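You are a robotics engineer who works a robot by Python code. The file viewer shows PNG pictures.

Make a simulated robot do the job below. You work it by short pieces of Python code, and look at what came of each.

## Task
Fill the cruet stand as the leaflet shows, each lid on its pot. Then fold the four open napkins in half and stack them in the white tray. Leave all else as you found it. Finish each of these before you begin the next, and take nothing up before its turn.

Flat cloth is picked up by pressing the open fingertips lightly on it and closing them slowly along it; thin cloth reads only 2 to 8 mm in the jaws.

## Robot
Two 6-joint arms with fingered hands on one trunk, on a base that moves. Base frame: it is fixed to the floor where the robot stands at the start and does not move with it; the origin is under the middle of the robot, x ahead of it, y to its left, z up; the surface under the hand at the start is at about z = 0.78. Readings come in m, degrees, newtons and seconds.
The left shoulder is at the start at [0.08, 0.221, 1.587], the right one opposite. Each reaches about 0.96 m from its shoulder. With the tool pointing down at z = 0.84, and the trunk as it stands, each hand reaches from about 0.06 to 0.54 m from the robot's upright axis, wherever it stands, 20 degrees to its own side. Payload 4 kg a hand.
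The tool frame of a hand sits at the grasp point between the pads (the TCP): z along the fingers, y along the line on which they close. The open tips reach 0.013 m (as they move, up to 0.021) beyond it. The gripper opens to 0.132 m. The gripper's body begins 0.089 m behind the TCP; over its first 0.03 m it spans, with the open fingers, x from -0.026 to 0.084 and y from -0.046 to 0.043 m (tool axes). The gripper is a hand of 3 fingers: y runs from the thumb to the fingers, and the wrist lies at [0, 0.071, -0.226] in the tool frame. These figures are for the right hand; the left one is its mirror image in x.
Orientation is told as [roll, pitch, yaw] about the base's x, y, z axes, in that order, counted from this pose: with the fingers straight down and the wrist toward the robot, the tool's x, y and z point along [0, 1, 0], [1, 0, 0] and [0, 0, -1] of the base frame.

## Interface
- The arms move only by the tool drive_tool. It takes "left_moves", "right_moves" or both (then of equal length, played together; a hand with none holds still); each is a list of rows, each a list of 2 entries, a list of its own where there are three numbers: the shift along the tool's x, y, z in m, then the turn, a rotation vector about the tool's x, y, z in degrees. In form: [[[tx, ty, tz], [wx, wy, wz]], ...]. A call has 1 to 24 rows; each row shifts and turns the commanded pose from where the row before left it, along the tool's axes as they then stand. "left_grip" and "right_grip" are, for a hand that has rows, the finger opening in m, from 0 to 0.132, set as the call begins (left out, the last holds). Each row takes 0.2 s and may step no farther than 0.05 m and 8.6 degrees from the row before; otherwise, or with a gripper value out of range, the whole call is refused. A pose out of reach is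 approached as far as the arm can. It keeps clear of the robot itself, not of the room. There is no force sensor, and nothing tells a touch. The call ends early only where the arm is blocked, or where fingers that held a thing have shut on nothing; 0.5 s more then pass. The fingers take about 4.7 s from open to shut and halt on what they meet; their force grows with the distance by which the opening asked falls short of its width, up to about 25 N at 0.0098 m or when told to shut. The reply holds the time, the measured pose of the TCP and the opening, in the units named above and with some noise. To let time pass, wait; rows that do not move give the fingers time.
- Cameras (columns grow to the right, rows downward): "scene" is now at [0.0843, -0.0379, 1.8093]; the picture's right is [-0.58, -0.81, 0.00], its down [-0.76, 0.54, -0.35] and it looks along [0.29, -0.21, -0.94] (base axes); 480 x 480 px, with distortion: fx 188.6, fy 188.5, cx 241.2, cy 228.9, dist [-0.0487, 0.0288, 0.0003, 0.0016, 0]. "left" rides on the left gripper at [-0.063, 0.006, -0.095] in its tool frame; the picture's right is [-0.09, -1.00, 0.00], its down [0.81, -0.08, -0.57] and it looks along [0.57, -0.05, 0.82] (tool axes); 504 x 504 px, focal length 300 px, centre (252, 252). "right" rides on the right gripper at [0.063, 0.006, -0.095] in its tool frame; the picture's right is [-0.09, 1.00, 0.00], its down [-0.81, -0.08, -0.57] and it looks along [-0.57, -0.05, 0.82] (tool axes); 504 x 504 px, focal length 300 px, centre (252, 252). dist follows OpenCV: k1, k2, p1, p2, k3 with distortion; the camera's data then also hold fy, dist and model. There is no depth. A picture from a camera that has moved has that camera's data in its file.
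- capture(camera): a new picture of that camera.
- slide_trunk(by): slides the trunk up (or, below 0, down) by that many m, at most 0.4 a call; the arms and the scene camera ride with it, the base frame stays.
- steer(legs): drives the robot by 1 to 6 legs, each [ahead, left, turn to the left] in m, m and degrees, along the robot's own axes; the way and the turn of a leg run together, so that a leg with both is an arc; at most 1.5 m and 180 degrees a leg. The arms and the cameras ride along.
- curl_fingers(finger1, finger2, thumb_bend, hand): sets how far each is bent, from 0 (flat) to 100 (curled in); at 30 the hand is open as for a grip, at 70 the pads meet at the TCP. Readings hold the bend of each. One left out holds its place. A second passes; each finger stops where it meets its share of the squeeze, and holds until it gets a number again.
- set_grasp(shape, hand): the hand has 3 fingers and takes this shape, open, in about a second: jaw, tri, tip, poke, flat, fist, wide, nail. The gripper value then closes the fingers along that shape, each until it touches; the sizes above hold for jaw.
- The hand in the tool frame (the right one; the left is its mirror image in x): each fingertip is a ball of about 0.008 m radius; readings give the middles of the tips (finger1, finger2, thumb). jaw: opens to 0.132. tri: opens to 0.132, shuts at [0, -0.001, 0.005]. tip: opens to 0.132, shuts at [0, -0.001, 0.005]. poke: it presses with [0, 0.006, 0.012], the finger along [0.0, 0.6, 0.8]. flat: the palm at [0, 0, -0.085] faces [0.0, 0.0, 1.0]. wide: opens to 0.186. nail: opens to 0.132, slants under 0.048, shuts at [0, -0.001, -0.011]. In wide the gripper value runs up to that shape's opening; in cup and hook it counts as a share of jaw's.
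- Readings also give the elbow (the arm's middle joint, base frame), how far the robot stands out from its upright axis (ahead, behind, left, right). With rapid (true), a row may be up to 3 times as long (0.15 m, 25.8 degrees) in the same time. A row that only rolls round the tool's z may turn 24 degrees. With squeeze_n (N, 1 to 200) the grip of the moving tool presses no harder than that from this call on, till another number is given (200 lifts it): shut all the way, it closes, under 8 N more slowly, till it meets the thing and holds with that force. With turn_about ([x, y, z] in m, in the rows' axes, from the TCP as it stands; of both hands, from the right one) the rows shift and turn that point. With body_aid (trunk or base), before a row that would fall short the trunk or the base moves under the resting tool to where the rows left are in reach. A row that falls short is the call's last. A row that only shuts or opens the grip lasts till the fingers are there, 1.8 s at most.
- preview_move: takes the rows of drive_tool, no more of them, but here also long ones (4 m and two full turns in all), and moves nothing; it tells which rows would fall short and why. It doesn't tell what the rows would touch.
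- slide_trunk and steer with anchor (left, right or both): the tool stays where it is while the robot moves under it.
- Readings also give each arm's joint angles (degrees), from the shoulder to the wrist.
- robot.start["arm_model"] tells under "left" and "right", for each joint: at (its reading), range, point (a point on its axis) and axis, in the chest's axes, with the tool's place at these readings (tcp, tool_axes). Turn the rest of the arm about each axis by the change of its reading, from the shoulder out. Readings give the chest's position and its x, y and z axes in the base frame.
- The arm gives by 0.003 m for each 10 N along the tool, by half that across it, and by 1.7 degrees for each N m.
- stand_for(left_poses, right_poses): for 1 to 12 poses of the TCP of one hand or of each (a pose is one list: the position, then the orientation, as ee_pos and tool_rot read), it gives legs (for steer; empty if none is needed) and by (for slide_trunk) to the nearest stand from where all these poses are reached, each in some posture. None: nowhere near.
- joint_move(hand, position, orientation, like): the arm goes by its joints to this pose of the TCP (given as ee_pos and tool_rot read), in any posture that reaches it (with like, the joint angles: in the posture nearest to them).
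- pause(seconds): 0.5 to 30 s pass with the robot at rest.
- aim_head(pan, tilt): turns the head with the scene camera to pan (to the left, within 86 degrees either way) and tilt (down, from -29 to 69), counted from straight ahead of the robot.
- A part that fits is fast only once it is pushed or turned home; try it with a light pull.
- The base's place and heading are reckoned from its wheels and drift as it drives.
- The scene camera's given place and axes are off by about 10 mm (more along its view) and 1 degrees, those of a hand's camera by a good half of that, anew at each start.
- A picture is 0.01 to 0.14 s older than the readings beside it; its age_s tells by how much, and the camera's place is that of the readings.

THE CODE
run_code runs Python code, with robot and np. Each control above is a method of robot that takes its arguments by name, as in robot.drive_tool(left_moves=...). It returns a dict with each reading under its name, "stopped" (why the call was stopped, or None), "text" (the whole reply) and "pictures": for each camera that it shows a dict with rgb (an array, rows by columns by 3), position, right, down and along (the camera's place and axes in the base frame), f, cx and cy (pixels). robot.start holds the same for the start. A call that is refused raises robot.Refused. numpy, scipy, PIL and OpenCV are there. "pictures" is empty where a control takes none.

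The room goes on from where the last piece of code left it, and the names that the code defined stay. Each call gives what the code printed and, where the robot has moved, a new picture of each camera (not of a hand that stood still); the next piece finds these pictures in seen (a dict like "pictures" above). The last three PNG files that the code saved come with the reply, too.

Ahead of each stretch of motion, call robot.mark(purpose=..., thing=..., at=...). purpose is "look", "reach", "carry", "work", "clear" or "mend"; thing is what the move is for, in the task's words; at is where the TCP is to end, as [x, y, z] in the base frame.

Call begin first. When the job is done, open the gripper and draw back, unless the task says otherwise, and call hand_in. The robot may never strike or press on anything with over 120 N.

Request:
begin()

```text
The code runs in /workdir/runs/start0.
t: 0.0
left_ee_pos: [0.5626, -0.0538, 1.0028]
left_tool_rot: [0.1, 0.1, 0.0]
left_gripper_width: 0.1318
left_shape: jaw
left_bend: [30.0, 30.0, 30.0]
left_fingertips: [[-0.0117, 0.0738, 0.0051], [0.0126, 0.0743, 0.0051], [0.0005, -0.0754, 0.0041]]
left_joint angles: [-26.4, 44.7, 0.0, 31.8, 18.0, -112.3, 27.9]
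left_elbow: [0.34, 0.092, 1.347]
right_ee_pos: [0.3571, -0.4879, 0.9196]
right_tool_rot: [0.1, 0.1, 0.0]
right_gripper_width: 0.1318
right_shape: jaw
right_bend: [30.0, 30.0, 30.0]
right_fingertips: [[0.0118, 0.0744, 0.0055], [-0.0114, 0.0738, 0.0048], [0.0002, -0.0742, 0.0037]]
right_joint angles: [37.6, 9.7, 0.0, 73.8, -25.5, -114.8, -41.9]
right_elbow: [0.159, -0.282, 1.223]
trunk travel left (down, up): [-0.839, 0.001]
robot x, y, heading: [0.004, -0.0027, 0.1]
stands out: [0.7, 0.29, 0.32, 0.54]
chest position: [0.0042, -0.0022, 1.5867]
chest axes: [[1.0, 0.0, -0.0026], [0.0, 1.0, 0.0014], [0.0026, -0.0014, 1.0]]
head pan, tilt: [-35.5, 69.1]
at 0 s; pictures: scene, right, left
```

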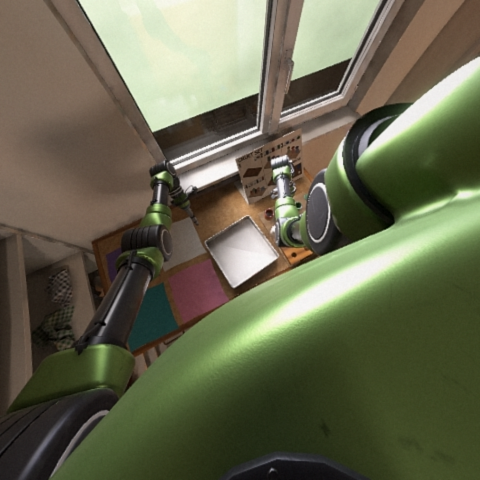

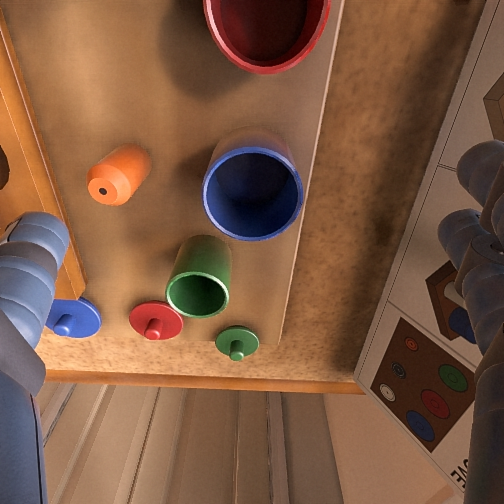

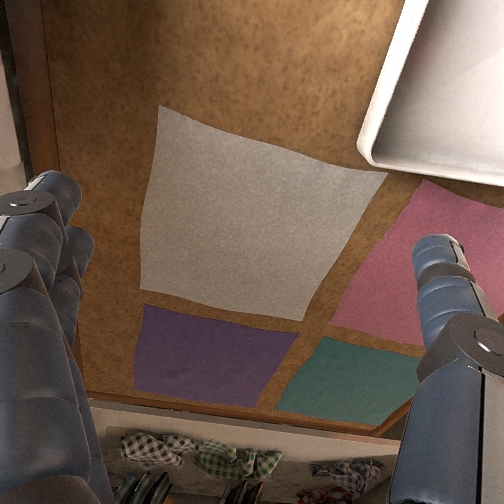

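```python
import os, json
from PIL import Image
print(robot.start.keys())
P=robot.start['pictures']
for k,v in P.items():
    print(k,{kk:(vv if kk!='rgb' else vv.shape) for kk,vv in v.items()})
print(robot.start['arm_model'])
im=Image.fromarray(P['scene']['rgb'])
im.crop((80,110,340,370)).resize((1040,1040),Image.LANCZOS).save('s1.png')
print(os.listdir('.'))
```

```text
dict_keys(['stopped', 'text', 't', 'left_ee_pos', 'left_tool_rot', 'left_gripper_width', 'left_shape', 'left_bend', 'left_fingertips', 'left_joint angles', 'left_elbow', 'right_ee_pos', 'right_tool_rot', 'right_gripper_width', 'right_shape', 'right_bend', 'right_fingertips', 'right_joint angles', 'right_elbow', 'trunk travel left (down, up)', 'robot x, y, heading', 'stands out', 'chest position', 'chest axes', 'head pan, tilt', 'pictures', 'arm_model'])
scene {'position': array([ 0.0843, -0.0379,  1.8093]), 'right': array([-5.813e-01, -8.137e-01,  4.000e-04]), 'down': array([-0.7612,  0.5437, -0.3535]), 'along': array([ 0.2874, -0.2058, -0.9354]), 'f': 188.6, 'cx': 241.2, 'cy': 228.9, 'fy': 188.5, 'dist': array([-0.0487,  0.0288,  0.0003,  0.0016,  0.    ]), 'model': 'radial', 'age_s': 0.032, 'rgb': (480, 480, 3)}
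right {'position': array([ 0.3633, -0.4241,  1.0151]), 'right': array([ 0.9956, -0.0929, -0.0022]), 'down': array([-0.0749, -0.8159,  0.5733]), 'along': array([-0.055 , -0.5706, -0.8193]), 'f': 299.8, 'cx': 252.0, 'cy': 252.0, 'age_s': 0.025, 'rgb': (504, 504, 3)}
left {'position': array([ 0.5688, -0.1174,  1.0974]), 'right': array([-0.9957, -0.0929,  0.0012]), 'down': array([-0.0752,  0.8134,  0.5768]), 'along': array([-0.0544,  0.5743, -0.8169]), 'f': 299.8, 'cx': 252.0, 'cy': 252.0, 'age_s': 0.036, 'rgb': (504, 504, 3)}
{'left': {'at': [-26.4, 44.71, 0.0, 31.76, 17.96, -112.31, 27.85], 'range': [[-107.0, 107.0], [-66.0, 124.0], [0.0, 0.0], [2.0, 147.0], [-164.0, 164.0], [-115.0, 115.0], [-172.0, 172.0]], 'point': [[0.0755, 0.2232, 0.1036], [0.0758, 0.223, 0.0], [0.1469, 0.1877, -0.0797], [0.3369, 0.0934, -0.2389], [0.4244, 0.0499, -0.3011], [0.6271, -0.0507, -0.3548], [0.5823, -0.0508, -0.4086]], 'axis': [[-0.0026, 0.0014, 1.0], [-0.4447, -0.8957, 0.0001], [0.0, 0.0, 0.0], [-0.4447, -0.8957, 0.0001], [-0.8715, 0.4327, 0.2309], [-0.3593, -0.8837, 0.3], [0.6397, 0.0009, 0.7686]], 'slides': [False, False, False, False, False, False, False], 'tcp': [0.5573, -0.051, -0.5807], 'tool_axes': [[0.0001, 1.0, -0.0013], [1.0, -0.0001, 0.004], [0.004, -0.0013, -1.0]]}, 'right': {'at': [37.61, 9.66, 0.0, 73.82, -25.54, -114.78, -41.86], 'range': [[-107.0, 107.0], [-66.0, 124.0], [0.0, 0.0], [2.0, 147.0], [-164.0, 164.0], [-115.0, 115.0], [-172.0, 172.0]], 'point': [[0.0755, -0.2185, 0.1043], [0.0758, -0.2186, 0.0006], [0.0911, -0.2303, -0.1102], [0.1562, -0.2804, -0.3624], [0.2391, -0.3441, -0.4122], [0.4222, -0.4852, -0.4379], [0.3774, -0.4852, -0.4917]], 'axis': [[0.0026, -0.0014, -1.0], [-0.6103, -0.7922, -0.0005], [0.0, 0.0, 0.0], [-0.6103, -0.7922, -0.0005], [0.7874, -0.6065,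 -0.1106], [-0.513, -0.7441, 0.4281], [-0.6405, -0.0003, -0.768]], 'slides': [False, False, False, False, False, False, False], 'tcp': [0.3522, -0.4853, -0.6637], 'tool_axes': [[0.0006, 1.0, -0.0009], [1.0, -0.0006, 0.003], [0.003, -0.0009, -1.0]]}}
['now.json', '.link', '.new', '.mark', '.shown', 's1.png', 'printed.txt', 'pics']
at 0 s; pictures: s1.png
```

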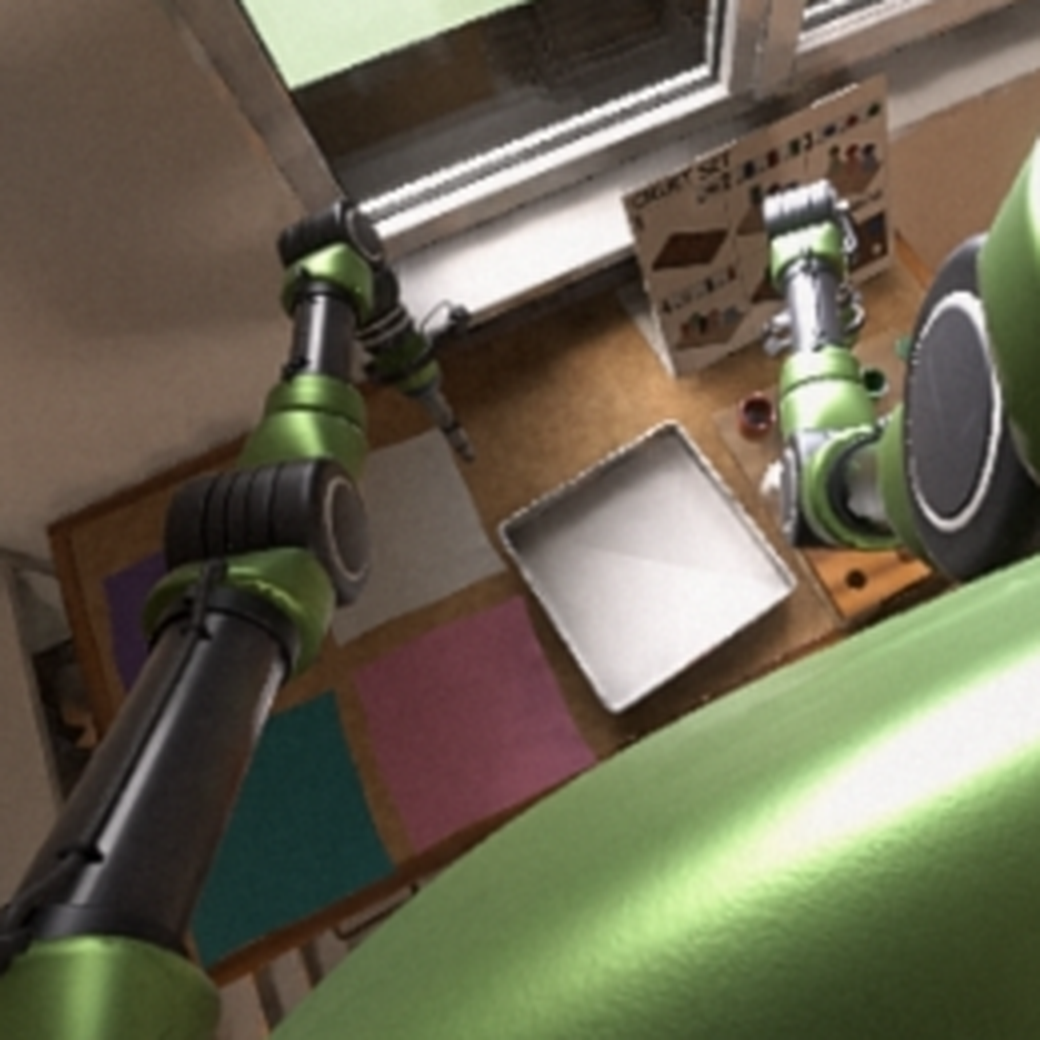

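```python
import cv2
from scipy.spatial.transform import Rotation as Rot
from PIL import ImageDraw
def camR(c): 
    R=np.array([c['right'],c['down'],c['along']],float)
    U,_,Vt=np.linalg.svd(R); return U@Vt
def proj(c,P):
    P=np.atleast_2d(np.array(P,float))
    q=(P-np.array(c['position']))@camR(c).T
    x=q[:,0]/q[:,2]; y=q[:,1]/q[:,2]
    if 'dist' in c and c['dist'] is not None:
        k1,k2,p1,p2,k3=c['dist']; r2=x*x+y*y
        rad=1+k1*r2+k2*r2**2+k3*r2**3
        x,y=x*rad+2*p1*x*y+p2*(r2+2*x*x), y*rad+p1*(r2+2*y*y)+2*p2*x*y
    u=c['f']*x+c['cx']; v=c.get('fy',c['f'])*y+c['cy']
    u[q[:,2]<=0]=-1e4
    return np.stack([u,v],1)
def ray(c,u,v):
    x=(u-c['cx'])/c['f']; y=(v-c['cy'])/c.get('fy',c['f'])
    if 'dist' in c and c['dist'] is not None:
        K=np.eye(3)
        x,y=cv2.undistortPoints(np.array([[[x,y]]],float),K,np.array(c['dist'],float))[0,0]
    d=camR(c).T@np.array([x,y,1.]); return d/np.linalg.norm(d)
def bp(c,u,v,z=0.78):
    d=ray(c,u,v); p=np.array(c['position']); return p+d*(z-p[2])/d[2]
def ortho(c,x0,x1,y0,y1,z=0.78,res=0.001,grid=0.05,name=None,gain=1.0):
    xs=np.arange(x1,x0,-res); ys=np.arange(y1,y0,-res)
    X,Y=np.meshgrid(xs,ys,indexing='ij')
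    uv=proj(c,np.stack([X.ravel(),Y.ravel(),np.full(X.size,z)],1)).reshape(*X.shape,2).astype(np.float32)
    o=cv2.remap(c['rgb'],uv[...,0],uv[...,1],cv2.INTER_CUBIC)
    o=np.clip(o.astype(float)*gain,0,255).astype(np.uint8)
    im=Image.fromarray(o)
    if grid:
        d=ImageDraw.Draw(im,'RGBA')
        for x in np.arange(np.ceil(x0/grid)*grid,x1,grid):
            r=(x1-x)/res; d.line([(0,r),(im.size[0],r)],fill=(255,255,0,70)); d.text((2,r),'%.2f'%x,fill=(255,255,0,255))
        for y in np.arange(np.ceil(y0/grid)*grid,y1,grid):
            r=(y1-y)/res; d.line([(r,0),(r,im.size[1])],fill=(255,255,0,70)); d.text((r+2,2),'%.2f'%y,fill=(255,255,0,255))
    if name: im.save(name)
    return im
def zoom(c,box,s,name,gain=1.0,ticks=20):
    a=np.clip(c['rgb'].astype(float)*gain,0,255).astype(np.uint8)
    im=Image.fromarray(a).crop(box).resize((int((box[2]-box[0])*s),int((box[3]-box[1])*s)),Image.BICUBIC)
    d=ImageDraw.Draw(im,'RGBA')
    if ticks:
        for u in range(int(np.ceil(box[0]/ticks)*ticks),box[2],ticks):
            x=(u+0.5-box[0])*s; d.line([(x,0),(x,8)],fill=(255,255,0,255)); d.text((x+2,8),str(u),fill=(255,255,0,255))
        for v in range(int(np.ceil(box[1]/ticks)*ticks),box[3],ticks):
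            y=(v+0.5-box[1])*s; d.line([(0,y),(8,y)],fill=(255,255,0,255)); d.text((10,y-5),str(v),fill=(255,255,0,255))
    im.save(name); return im
ortho(P['scene'],0.05,0.85,-0.95,0.6,res=0.00125,grid=0.1,name='o1.png',gain=1.2)
zoom(P['right'],(330,0,504,504),3,'z1.png',gain=1.5)
print(os.listdir('pics'))
```

```text
['001_scene.png', '001_right.png', '000_scene.png', '000_left.json', '001_right.json', '000_left.png', '000_scene.json', '000_right.png', '001_left.png', '001_left.json', '001_scene.json', '000_right.json']
at 0 s; pictures: o1.png, z1.png
```

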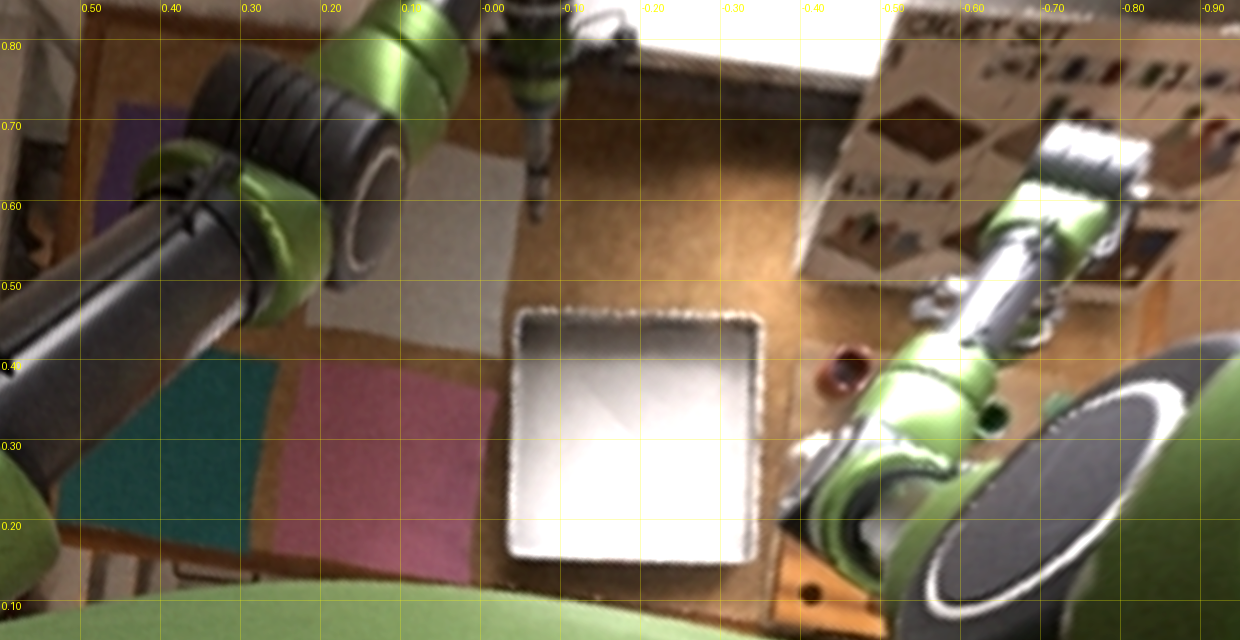

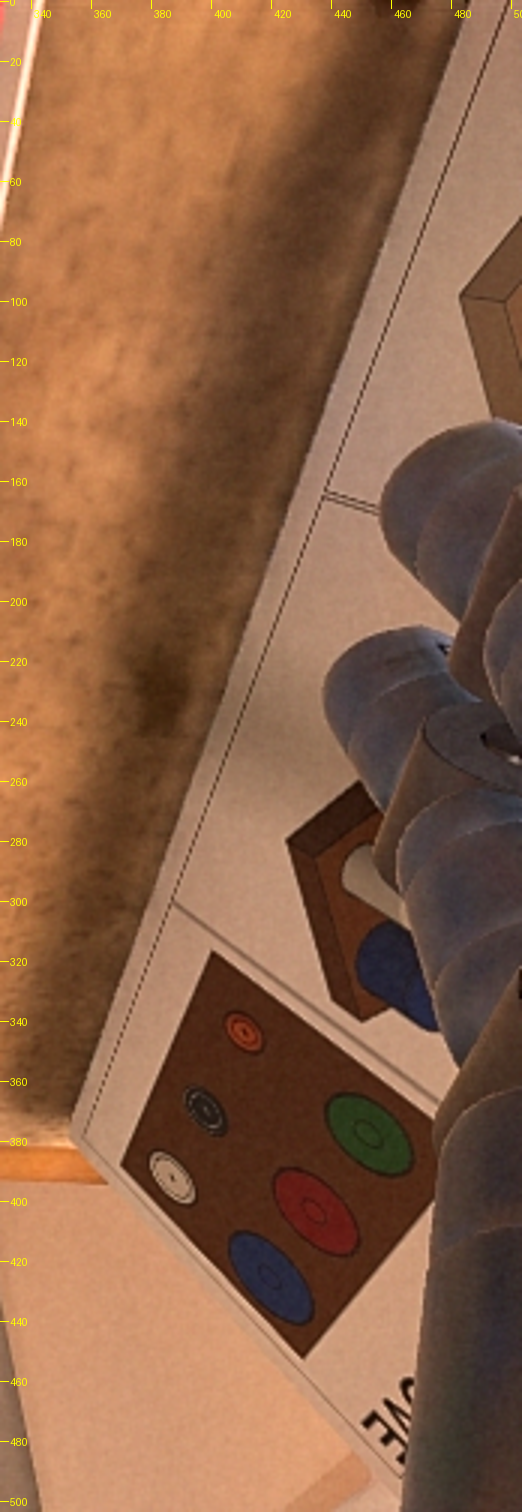

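```python
ortho(P['left'],0.05,0.85,-0.3,0.6,res=0.001,grid=0.1,name='o1.png',gain=1.2)
ortho(P['right'],0.0,0.6,-0.95,-0.3,res=0.0007,grid=0.05,name='o2.png',gain=1.2)
```

```text
at 0 s; pictures: o1.png, o2.png
```

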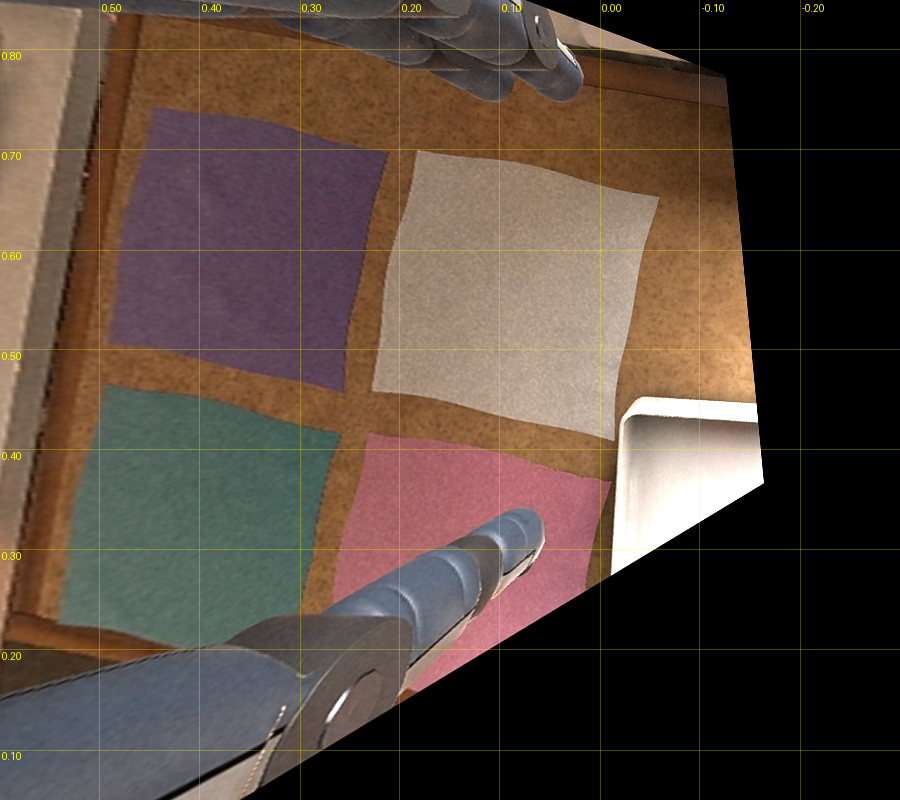

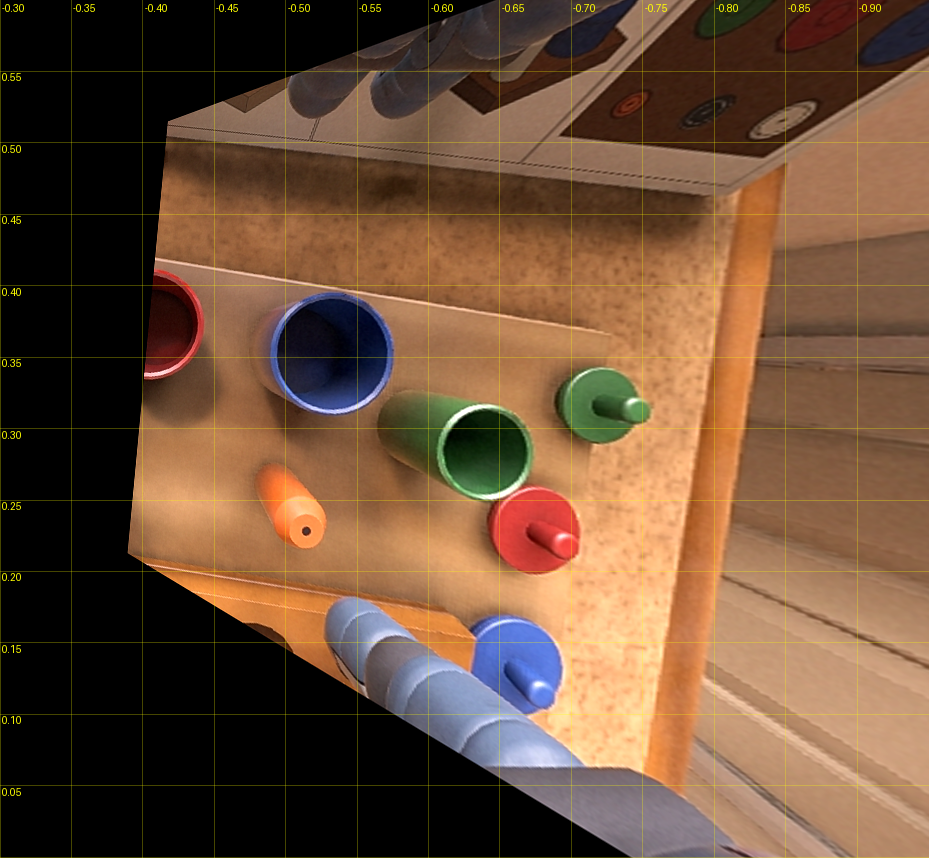

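```python
from scipy.optimize import least_squares
AM=robot.start['arm_model']
R0=np.array([[0,1,0],[1,0,0],[0,0,-1.]]).T   # columns: tool axes in base
def rpy2R(rpy): return Rot.from_euler('xyz',rpy,degrees=True).as_matrix()@R0
def R2rpy(R): return Rot.from_matrix(R@R0.T).as_euler('xyz',degrees=True)
state=dict(robot.start)
def chest(s=None):
    s=s or state
    A=np.array(s['chest axes'],float).T
    U,_,Vt=np.linalg.svd(A)
    return np.array(s['chest position'],float),U@Vt
def fk(hand,q,ch=None,pts=False):
    m=AM[hand]; R=np.eye(3); t=np.zeros(3); PP=[]
    for i in range(7):
        a=np.array(m['axis'][i],float); p=np.array(m['point'][i],float)
        PP.append(R@p+t)
        if np.linalg.norm(a)<0.1: continue
        Ri=Rot.from_rotvec(a/np.linalg.norm(a)*np.radians(q[i]-m['at'][i])).as_matrix()
        t=R@(p-Ri@p)+t; R=R@Ri
    pos=R@np.array(m['tcp'])+t
    T=np.array(m['tool_axes'],float).T; U,_,Vt=np.linalg.svd(T); Rt=R@(U@Vt)
    cp,cR=ch if ch is not None else chest()
    if pts: return cR@pos+cp,cR@Rt,[cR@p+cp for p in PP]
    return cR@pos+cp,cR@Rt
IDX=[0,1,3,4,5,6]
def ik(hand,pos,R,q0,ch=None):
    rg=np.array(AM[hand]['range'])[IDX]; ch=ch if ch is not None else chest()
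    def f(x):
        q=np.zeros(7); q[IDX]=x
        p,Rr=fk(hand,q,ch)
        return np.r_[(p-pos)*1000,Rot.from_matrix(Rr@R.T).as_rotvec()*300]
    x0=np.clip(np.array(q0,float)[IDX],rg[:,0]+1e-3,rg[:,1]-1e-3)
    r=least_squares(f,x0,bounds=(rg[:,0],rg[:,1]),max_nfev=60)
    q=np.zeros(7); q[IDX]=r.x
    return q,np.linalg.norm(r.fun)
for h in ['left','right']:
    p,R=fk(h,state[h+'_joint angles']); print(p,R2rpy(R),state[h+'_ee_pos'])
np.set_printoptions(precision=4,suppress=True,linewidth=150)
q=np.array(state['right_joint angles'])
p0=np.array(state['right_ee_pos'])
for tgt,rp in [((0.165,-0.53,1.085),(0,0,85)),((0.17,-0.53,1.03),(0,0,85))]:
    qq=q.copy()
    for s in np.linspace(0,1,8)[1:]:
        qq,e=ik('right',p0+(np.array(tgt)-p0)*s,rpy2R(np.array(rp)*s),qq); print(round(s,2),qq.round(0),round(e,1))
# leaflet corners
c=P['scene']
for u,v in [(80+675/4,110+378/4),(80+890/4,110+268/4)]: print(bp(c,u,v))
for z in [1.0,1.05,1.08,1.1]:
    print(z,bp(c,80+623/4,110+193/4,z),bp(c,80+884/4,110+75/4,z))
```

```text
[ 0.56007801 -0.05253431  1.00457831] [-0.01396323 -0.09860514  0.04492698] [0.5626, -0.0538, 1.0028]
[ 0.35504003 -0.486497    0.92156419] [ 0.08383227 -0.04810537 -0.00690694] [0.3571, -0.4879, 0.9196]
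0.14 [  39.    5.    0.   84.  -33. -112.  -57.] 0.0
0.29 [  41.   -0.    0.   93.  -38. -108.  -73.] 0.0
0.43 [  44.   -5.    0.  102.  -40. -102.  -87.] 0.0
0.57 [  48.   -9.    0.  110.  -40.  -94. -102.] 0.0
0.71 [  53.  -13.    0.  118.  -36.  -87. -118.] 0.0
0.86 [  61.  -16.    0.  124.  -28.  -80. -135.] 0.0
1.0 [  69.  -17.    0.  129.  -17.  -76. -155.] 0.0
0.14 [  39.    5.    0.   82.  -32. -111.  -57.] 0.0
0.29 [  41.    0.    0.   90.  -37. -106.  -71.] 0.0
0.43 [ 44.  -5.   0.  98. -40. -99. -85.] 0.0
0.57 [ 48.  -9.   0. 105. -40. -91. -99.] 0.0
0.71 [  53.  -13.    0.  111.  -37.  -82. -114.] 0.0
0.86 [  60.  -17.    0.  117.  -30.  -73. -131.] 0.0
1.0 [  68.  -19.    0.  121.  -18.  -67. -151.] 0.0
[ 0.504  -0.3952  0.78  ]
[ 0.4635 -0.8034  0.78  ]
1.0 [ 0.6814 -0.4285  1.    ] [ 0.6397 -0.8637  1.    ]
1.05 [ 0.6445 -0.4044  1.05  ] [ 0.6054 -0.8127  1.05  ]
1.08 [ 0.6224 -0.3899  1.08  ] [ 0.5848 -0.7821  1.08  ]
1.1 [ 0.6076 -0.3802  1.1   ] [ 0.5711 -0.7617  1.1   ]
at 0 s; pictures: none, as the robot has not moved
```

```python
from scipy.spatial.transform import Slerp
CAMT={}
for h in ['left','right']:
    c=P[h]; R=rpy2R(state[h+'_tool_rot']); p=np.array(state[h+'_ee_pos'])
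    CAMT[h]=(R.T@(c['position']-p), camR(c)@R)
    print(h,CAMT[h])
def simcam(h,pos,R):
    t,M=CAMT[h]; A=M@R.T
    return dict(position=np.array(pos)+R@t,right=A[0],down=A[1],along=A[2],f=299.8,cx=252.,cy=252.)
cmd={h:(np.array(state[h+'_ee_pos'],float),rpy2R([0,0,0])) for h in ['left','right']}
def asR(r): 
    r=np.array(r,float)
    return r if r.shape==(3,3) else rpy2R(r)
def plan(hand,wps,vmax=0.04,wmax=7.5,blend=0.03,ease=True,n=None,start=None):
    """wps: list of (pos, rot) ; returns list of absolute poses, one per row"""
    p0,Rs=start if start is not None else cmd[hand]
    ps=[p0]+[np.array(w[0],float) for w in wps]; Rr=[Rs]
    for w in wps: Rr.append(asR(w[1]) if w[1] is not None else Rr[-1])
    def seg(i,s):
        rv=Rot.from_matrix(Rr[i+1]@Rr[i].T).as_rotvec()
        return ps[i]+(ps[i+1]-ps[i])*s, Rot.from_rotvec(rv*s).as_matrix()@Rr[i]
    L=[np.linalg.norm(ps[i+1]-ps[i]) for i in range(len(wps))]
    D=[]
    for i in range(len(wps)):
        a=0 if i==0 else min(0.45,blend/max(L[i],1e-6))
        b=1 if i==len(wps)-1 else 1-min(0.45,blend/max(L[i],1e-6))
        for s in np.linspace(a,b,40): D.append(seg(i,s))
        if i<len(wps)-1:
            a2=min(0.45,blend/max(L[i+1],1e-6))
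            for t in np.linspace(0,1,22)[1:-1]:
                pa,Ra=seg(i,b+(1-b)*t); pb,Rb=seg(i+1,a2*t)
                rv=Rot.from_matrix(Rb@Ra.T).as_rotvec()
                D.append((pa+(pb-pa)*t,Rot.from_rotvec(rv*t).as_matrix()@Ra))
    cs=[0]
    for i in range(1,len(D)):
        cs.append(cs[-1]+1e-9+max(np.linalg.norm(D[i][0]-D[i-1][0])/vmax,np.degrees(Rot.from_matrix(D[i][1]@D[i-1][1].T).magnitude())/wmax))
    cs=np.array(cs); T=cs[-1]
    if n is None: n=max(1,int(np.ceil(T+(1.0 if ease and T>1.5 else 0))))
    w=np.ones(n)
    if ease and n>=3: w[0]=0.6; w[-1]=0.4
    s=np.cumsum(w)/w.sum()*T
    Pp=np.array([d[0] for d in D]); sl=Slerp(cs,Rot.from_matrix([d[1] for d in D]))
    return [(np.array([np.interp(x,cs,Pp[:,k]) for k in range(3)]),sl(min(x,T)).as_matrix()) for x in s]
def torows(start,poses):
    p,R=start; rows=[]
    for p2,R2 in poses:
        rows.append([(R.T@(p2-p)).tolist(),np.degrees(Rot.from_matrix(R.T@R2).as_rotvec()).tolist()]); p,R=p2,R2
    return rows
def check(hand,poses,q=None,verbose=True):
    q=np.array(state[hand+'_joint angles'] if q is None else q,float); out=[]; worst=0; jump=0
    for p,R in poses:
        q2,e=ik(hand,p,R,q); jump=max(jump,np.abs(q2-q).max()); q=q2; out.append(q); worst=max(worst,e)
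    out=np.array(out)
    if verbose: print(hand,'n',len(poses),'err',round(worst,1),'jump',round(jump),'min',out.min(0).round(0),'max',out.max(0).round(0),'end',q.round(0))
    return q,worst
LOG=[]
def upd(r):
    for k,v in r.items():
        if k not in('pictures','text'): state[k]=v
    if r.get('stopped'): print('STOPPED:',r['stopped'])
    return r
def show(h):
    p=np.array(state[h+'_ee_pos']); R=rpy2R(state[h+'_tool_rot'])
    print(h,'t',state['t'],'pos',p,'rot',state[h+'_tool_rot'],'w',state[h+'_gripper_width'],'dev mm',((p-cmd[h][0])*1000).round(1),'deg',np.degrees(Rot.from_matrix(R@cmd[h][1].T).as_rotvec()).round(1),'q',state[h+'_joint angles'])
def resync(h): cmd[h]=(np.array(state[h+'_ee_pos'],float),rpy2R(state[h+'_tool_rot']))
def run(left=None,right=None,left_grip=None,right_grip=None,**kw):
    n=max(len(left or []),len(right or [])); r=None
    ps={'left':left,'right':right}; gr={'left':left_grip,'right':right_grip}
    for h in ps:
        if ps[h] is not None: ps[h]=list(ps[h])+[ps[h][-1]]*(n-len(ps[h]))
    k=int(np.ceil(n/24)); m=int(np.ceil(n/k))
    for i in range(0,n,m):
        a=dict(kw)
        for h in ps:
            if ps[h] is not None:
                a[h+'_moves']=torows(cmd[h],ps[h][i:i+m])
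                if gr[h] is not None and i==0: a[h+'_grip']=float(gr[h])
        r=upd(robot.drive_tool(**a))
        for h in ps:
            if ps[h] is not None: cmd[h]=ps[h][i:i+m][-1]
        LOG.append(r['text'])
        if r['stopped'] or 'short' in r['text']:
            print(r['text']); break
    for h in ps:
        if ps[h] is not None: show(h)
    return r
def go(hand,wps,grip=None,vmax=0.04,wmax=7.5,blend=0.03,ease=True,n=None,**kw):
    poses=plan(hand,wps,vmax,wmax,blend,ease,n)
    return run(**{hand:poses,hand+'_grip':grip},**kw)
key=dict(LTL=(0.6445,-0.404,1.05),LTR=(0.605,-0.813,1.05),LBL=(0.504,-0.395,.78),LBR=(0.4635,-0.803,.78),S1=(0.19,-0.38,.8),S2=(0.05,-0.38,.8),S3=(0.15,-0.63,.8),S4=(0.02,-0.63,.8),red=(0.37,-0.41,0.8),lid=(0.14,-0.66,.78))
for tgt,rp in [((0.165,-0.55,1.085),(0,0,83)),((0.18,-0.56,1.05),(0,0,83)),((0.16,-0.55,1.07),(0,0,83))]:
    c=simcam('right',tgt,rpy2R(rp)); print(tgt,{k:proj(c,v)[0].round(0).tolist() for k,v in key.items()})
    ps=plan('right',[(tgt,rp)]); check('right',ps)
print(robot.preview_move(right_moves=torows(cmd['right'],ps))['text'])
```

```text
left (array([-0.0634,  0.006 , -0.0947]), array([[-0.0929, -0.9957,  0.0004],
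       [ 0.8144, -0.0762, -0.5753],
       [ 0.5728, -0.0531,  0.818 ]]))
right (array([ 0.064 ,  0.006 , -0.0954]), array([[-0.0929,  0.9957,  0.0003],
       [-0.8149, -0.0759, -0.5746],
       [-0.5721, -0.0536,  0.8184]]))
(0.165, -0.55, 1.085) {'LTL': [438.0, 507.0], 'LTR': [136.0, 518.0], 'LBL': [377.0, 289.0], 'LBR': [154.0, 308.0], 'S1': [403.0, 98.0], 'S2': [413.0, -76.0], 'S3': [182.0, 111.0], 'S4': [134.0, -38.0], 'red': [373.0, 234.0], 'lid': [159.0, 105.0]}
right n 13 err 0.0 jump 11 min [  38.  -14.    0.   77.  -41. -114. -155.] max [ 70.   8.   0. 127. -17. -76. -47.] end [  70.  -14.    0.  127.  -17.  -76. -155.]
(0.18, -0.56, 1.05) {'LTL': [464.0, 540.0], 'LTR': [130.0, 550.0], 'LBL': [391.0, 296.0], 'LBR': [151.0, 316.0], 'S1': [428.0, 85.0], 'S2': [450.0, -124.0], 'S3': [180.0, 100.0], 'S4': [123.0, -77.0], 'red': [390.0, 237.0], 'lid': [154.0, 94.0]}
right n 13 err 0.0 jump 11 min [  38.  -13.    0.   76.  -40. -114. -151.] max [ 68.   9.   0. 120. -19. -72. -47.] end [  68.  -13.    0.  120.  -19.  -72. -151.]
(0.16, -0.55, 1.07) {'LTL': [443.0, 523.0], 'LTR': [135.0, 533.0], 'LBL': [380.0, 297.0], 'LBR': [153.0, 316.0], 'S1': [408.0, 105.0], 'S2': [421.0, -73.0], 'S3': [181.0, 119.0], 'S4': [131.0, -34.0], 'red': [377.0, 242.0], 'lid': [158.0, 112.0]}
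right n 13 err 0.0 jump 12 min [  38.  -15.    0.   76.  -40. -114. -155.] max [ 71.   8.   0. 125. -17. -74. -47.] end [  71.  -15.    0.  125.  -17.  -74. -155.]
every row is in reach
right fingertips at the last pose, as now bent (base frame): [[0.156, -0.474, 1.066], [0.18, -0.477, 1.066], [0.15, -0.624, 1.067]]
at 0 s; pictures: scene
```

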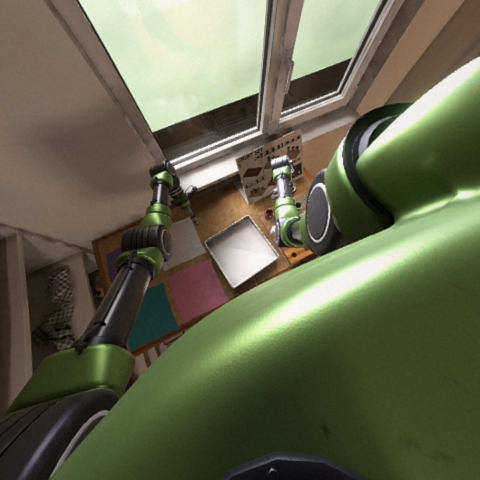

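```python
def tilt(yaw,t):
    # yaw, then lean so that the right hand's camera looks t degrees higher
    return rpy2R([0,0,yaw])@Rot.from_rotvec([0,-np.radians(t),0]).as_matrix()
A=((0.20,-0.47,1.03),rpy2R([0,0,15])); B=((0.19,-0.56,1.085),tilt(83,9))
for w in (A,B):
    c=simcam('right',*w); print({k:proj(c,v)[0].round(0).tolist() for k,v in key.items()})
psA=plan('right',[A]); q,_=check('right',psA); psB=plan('right',[B],start=A); check('right',psB,q)
```

```text
{'LTL': [1546.0, 302.0], 'LTR': [561.0, 561.0], 'LBL': [558.0, 91.0], 'LBR': [367.0, 341.0], 'S1': [258.0, 3.0], 'S2': [85.0, -35.0], 'S3': [193.0, 243.0], 'S4': [89.0, 228.0], 'red': [439.0, 85.0], 'lid': [187.0, 251.0]}
{'LTL': [426.0, 438.0], 'LTR': [147.0, 452.0], 'LBL': [380.0, 240.0], 'LBR': [153.0, 261.0], 'S1': [427.0, 19.0], 'S2': [465.0, -240.0], 'S3': [172.0, 37.0], 'S4': [100.0, -180.0], 'red': [380.0, 182.0], 'lid': [144.0, 30.0]}
right n 6 err 13.2 jump 10 min [  39.  -13.    0.   79.  -40. -115.  -80.] max [  51.    7.    0.  116.  -28. -115.  -46.] end [  51.  -13.    0.  116.  -40. -115.  -80.]
right n 11 err 0.0 jump 9 min [  51.  -16.    0.  117.  -41. -113. -153.] max [ 72. -13.   0. 126. -10. -72. -84.] end [  72.  -14.    0.  126.  -10.  -72. -153.]
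at 0 s; pictures: none, as the robot has not moved
```

```python
A=((0.20,-0.475,1.045),rpy2R([0,0,30]))
psA=plan('right',[A]); q,e=check('right',psA)
c=simcam('right',*A); print({k:proj(c,v)[0].round(0).tolist() for k,v in key.items()})
assert e<3
robot.mark(purpose='look',thing='leaflet and cruet stand',at=list(B[0]))
r=run(right=psA)
V={}
V['A']=robot.capture(camera='right')['pictures']['right']
print(r['text'])
r=go('right',[B])
V['B']=robot.capture(camera='right')['pictures']['right']
V['0']=P['right']
zoom(V['A'],(0,0,504,504),2,'a.png',gain=1.1,ticks=50)
Image.fromarray(V['B']['rgb'][::-1,::-1]).resize((1260,1260),Image.BICUBIC).save('b.png')
```

```text
right n 7 err 4.3 jump 9 min [  38.  -14.    0.   79.  -42. -115.  -93.] max [  50.    7.    0.  120.  -28. -108.  -47.] end [  50.  -14.    0.  120.  -42. -108.  -93.]
{'LTL': [973.0, 418.0], 'LTR': [429.0, 556.0], 'LBL': [508.0, 161.0], 'LBR': [306.0, 347.0], 'S1': [287.0, 5.0], 'S2': [126.0, -93.0], 'S3': [166.0, 217.0], 'S4': [58.0, 176.0], 'red': [421.0, 128.0], 'lid': [157.0, 225.0]}
Traceback (most recent call last):
  File "code7", line 5, in <module>
    assert e<3
           ^^^
AssertionError
at 0 s; pictures: none, as the robot has not moved
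```

```python
A=((0.20,-0.475,1.045),rpy2R([0,0,30]))
psA=plan('right',[((0.31,-0.485,0.975),(0,0,17)),A],blend=0.04); q,e=check('right',psA)
assert e<2
robot.mark(purpose='look',thing='leaflet and cruet stand',at=list(B[0]))
r=run(right=psA)
V={}
V['A']=robot.capture(camera='right')['pictures']['right']
print(r['text'])
r=go('right',[B])
V['B']=robot.capture(camera='right')['pictures']['right']
V['0']=P['right']
zoom(V['A'],(0,0,504,504),2,'a.png',gain=1.1,ticks=50)
Image.fromarray(V['B']['rgb'][::-1,::-1]).resize((1260,1260),Image.BICUBIC).save('b.png')
```

```text
right n 7 err 1.0 jump 10 min [  38.  -14.    0.   78.  -42. -115.  -93.] max [  50.    8.    0.  120.  -28. -108.  -47.] end [  50.  -14.    0.  120.  -42. -108.  -93.]
right t 2.6 pos [ 0.1991 -0.4742  1.0461] rot [0.2, -0.2, 29.9] w 0.1318 dev mm [-0.9  0.8  1.1] deg [ 0.3 -0.1 -0.1] q [50.8, -14.6, 0.0, 120.8, -41.7, -108.3, -93.6]
t: 2.6
left_ee_pos: [0.5624, -0.0538, 1.0026]
left_tool_rot: [0.1, 0.1, 0.0]
left_gripper_width: 0.1318
left_shape: jaw
left_bend: [30.0, 30.0, 30.0]
left_fingertips: [[-0.0117, 0.0738, 0.0051], [0.0126, 0.0743, 0.0051], [0.0005, -0.0754, 0.0041]]
left_joint angles: [-26.4, 45.3, 0.0, 30.6, 17.9, -111.9, 27.7]
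left_elbow: [0.342, 0.09, 1.35]
right_ee_pos: [0.1991, -0.4742, 1.0461]
right_tool_rot: [0.2, -0.2, 29.9]
right_gripper_width: 0.1318
right_shape: jaw
right_bend: [30.0, 30.0, 30.0]
right_fingertips: [[0.0118, 0.0744, 0.0055], [-0.0114, 0.0738, 0.0048], [0.0002, -0.0742, 0.0037]]
right_joint angles: [50.8, -14.6, 0.0, 120.8, -41.7, -108.3, -93.6]
right_elbow: [0.043, -0.176, 1.214]
right joints allow a turn about the tool's z of: [10.0, -80.0]
trunk travel left (down, up): [-0.839, 0.001]
robot x, y, heading: [0.004, -0.0027, 0.1]
stands out: [0.7, 0.29, 0.32, 0.53]
chest position: [0.0033, -0.0016, 1.5867]
chest axes: [[1.0, 0.0, -0.0021], [0.0, 1.0, 0.001], [0.0021, -0.001, 1.0]]
head pan, tilt: [-35.5, 69.1]
right t 4.9 pos [ 0.189  -0.559   1.0864] rot [-8.9, 0.0, 82.9] w 0.1318 dev mm [-1.   1.   1.4] deg [ 0.   0.1 -0.1] q [72.9, -14.4, 0.0, 126.9, -9.3, -72.7, -153.0]
at 5 s; pictures: scene, right, a.png, b.png
```

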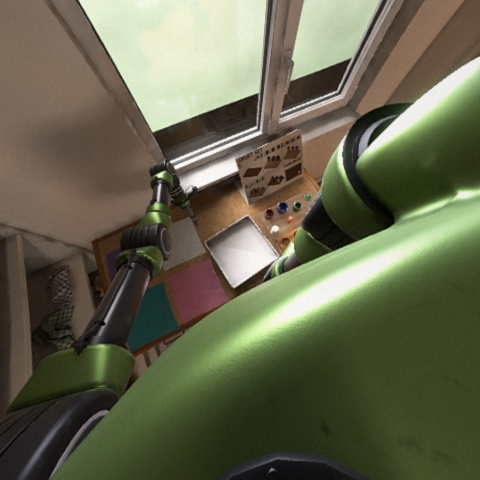

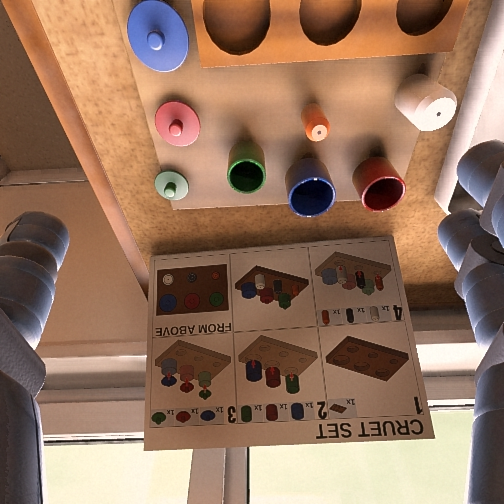

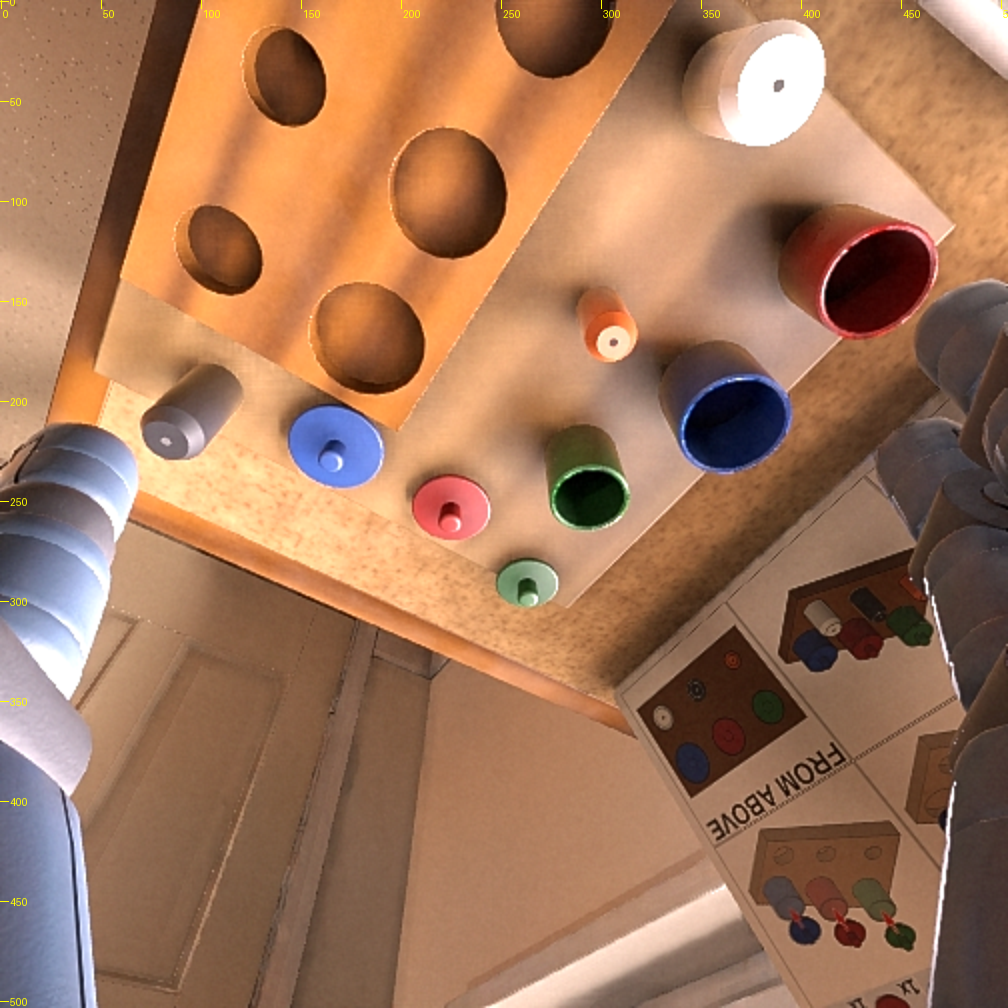

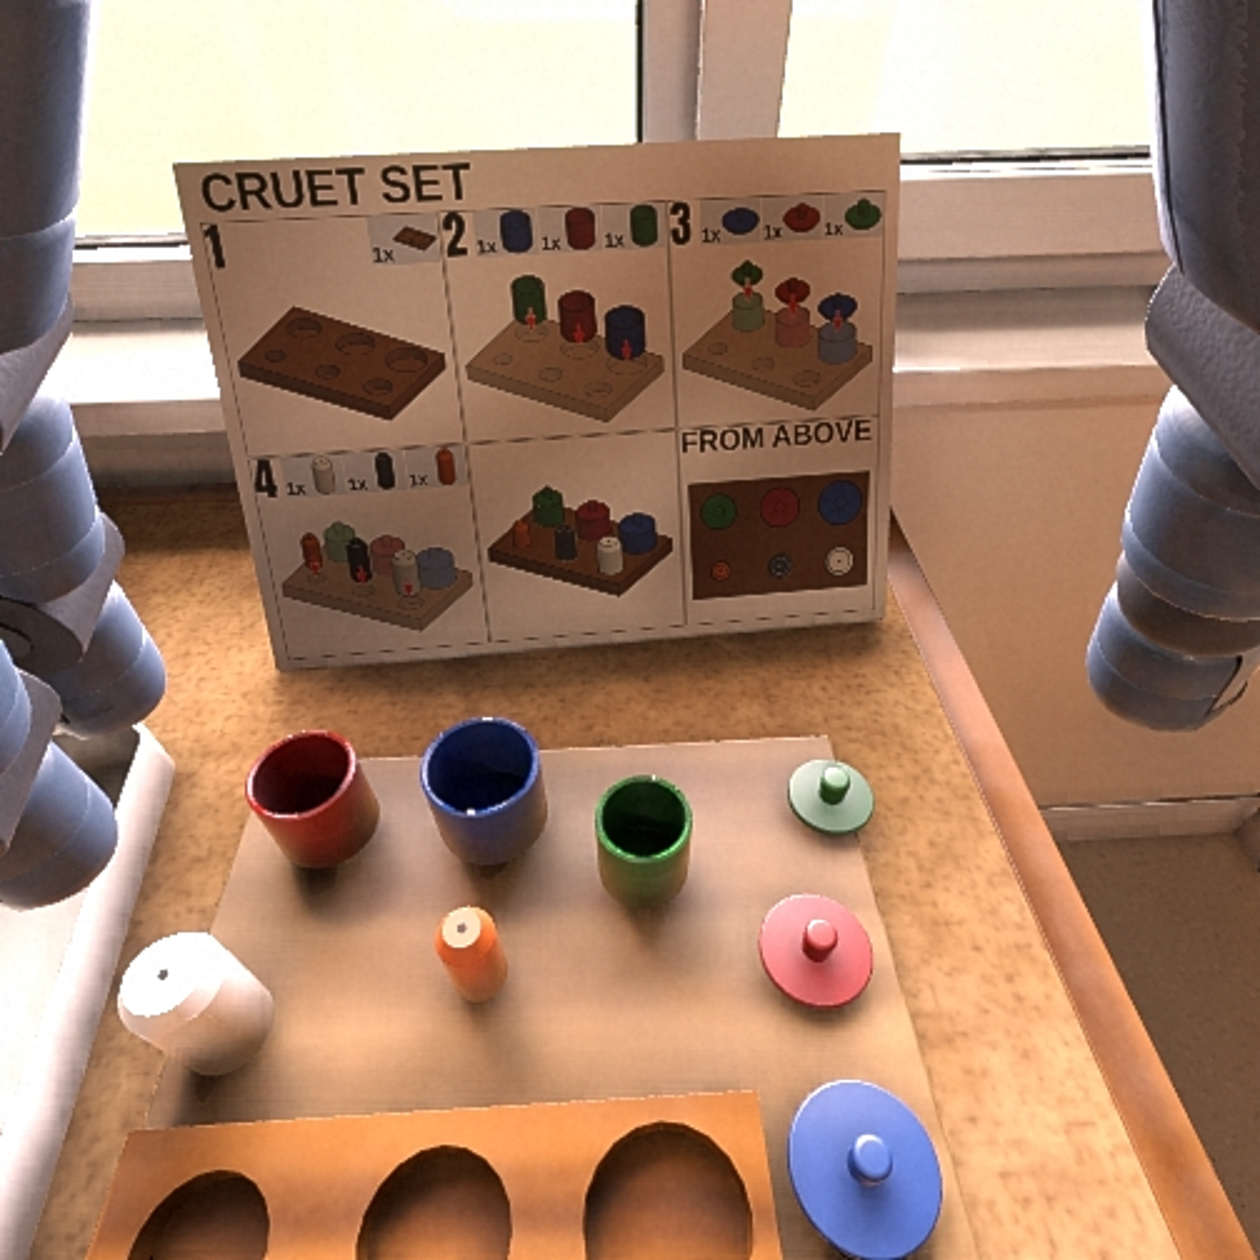

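```python
zoom(V['B'],(110,0,470,240),3.5,'b.png',gain=1.0)
zoom(V['A'],(30,0,290,320),4,'a.png',gain=1.0)
zoom(V['A'],(250,0,504,320),4,'a2.png',gain=1.0)
for k in V: print(k,V[k]['position'],V[k]['along'])
```

```text
A [ 0.1725 -0.4162  1.1418] [ 0.2404 -0.5188 -0.8204]
B [ 0.1128 -0.5431  1.1709] [ 0.6806 -0.1373 -0.7197]
0 [ 0.3633 -0.4241  1.0151] [-0.055  -0.5706 -0.8193]
at 5 s; pictures: b.png, a.png, a2.png
```

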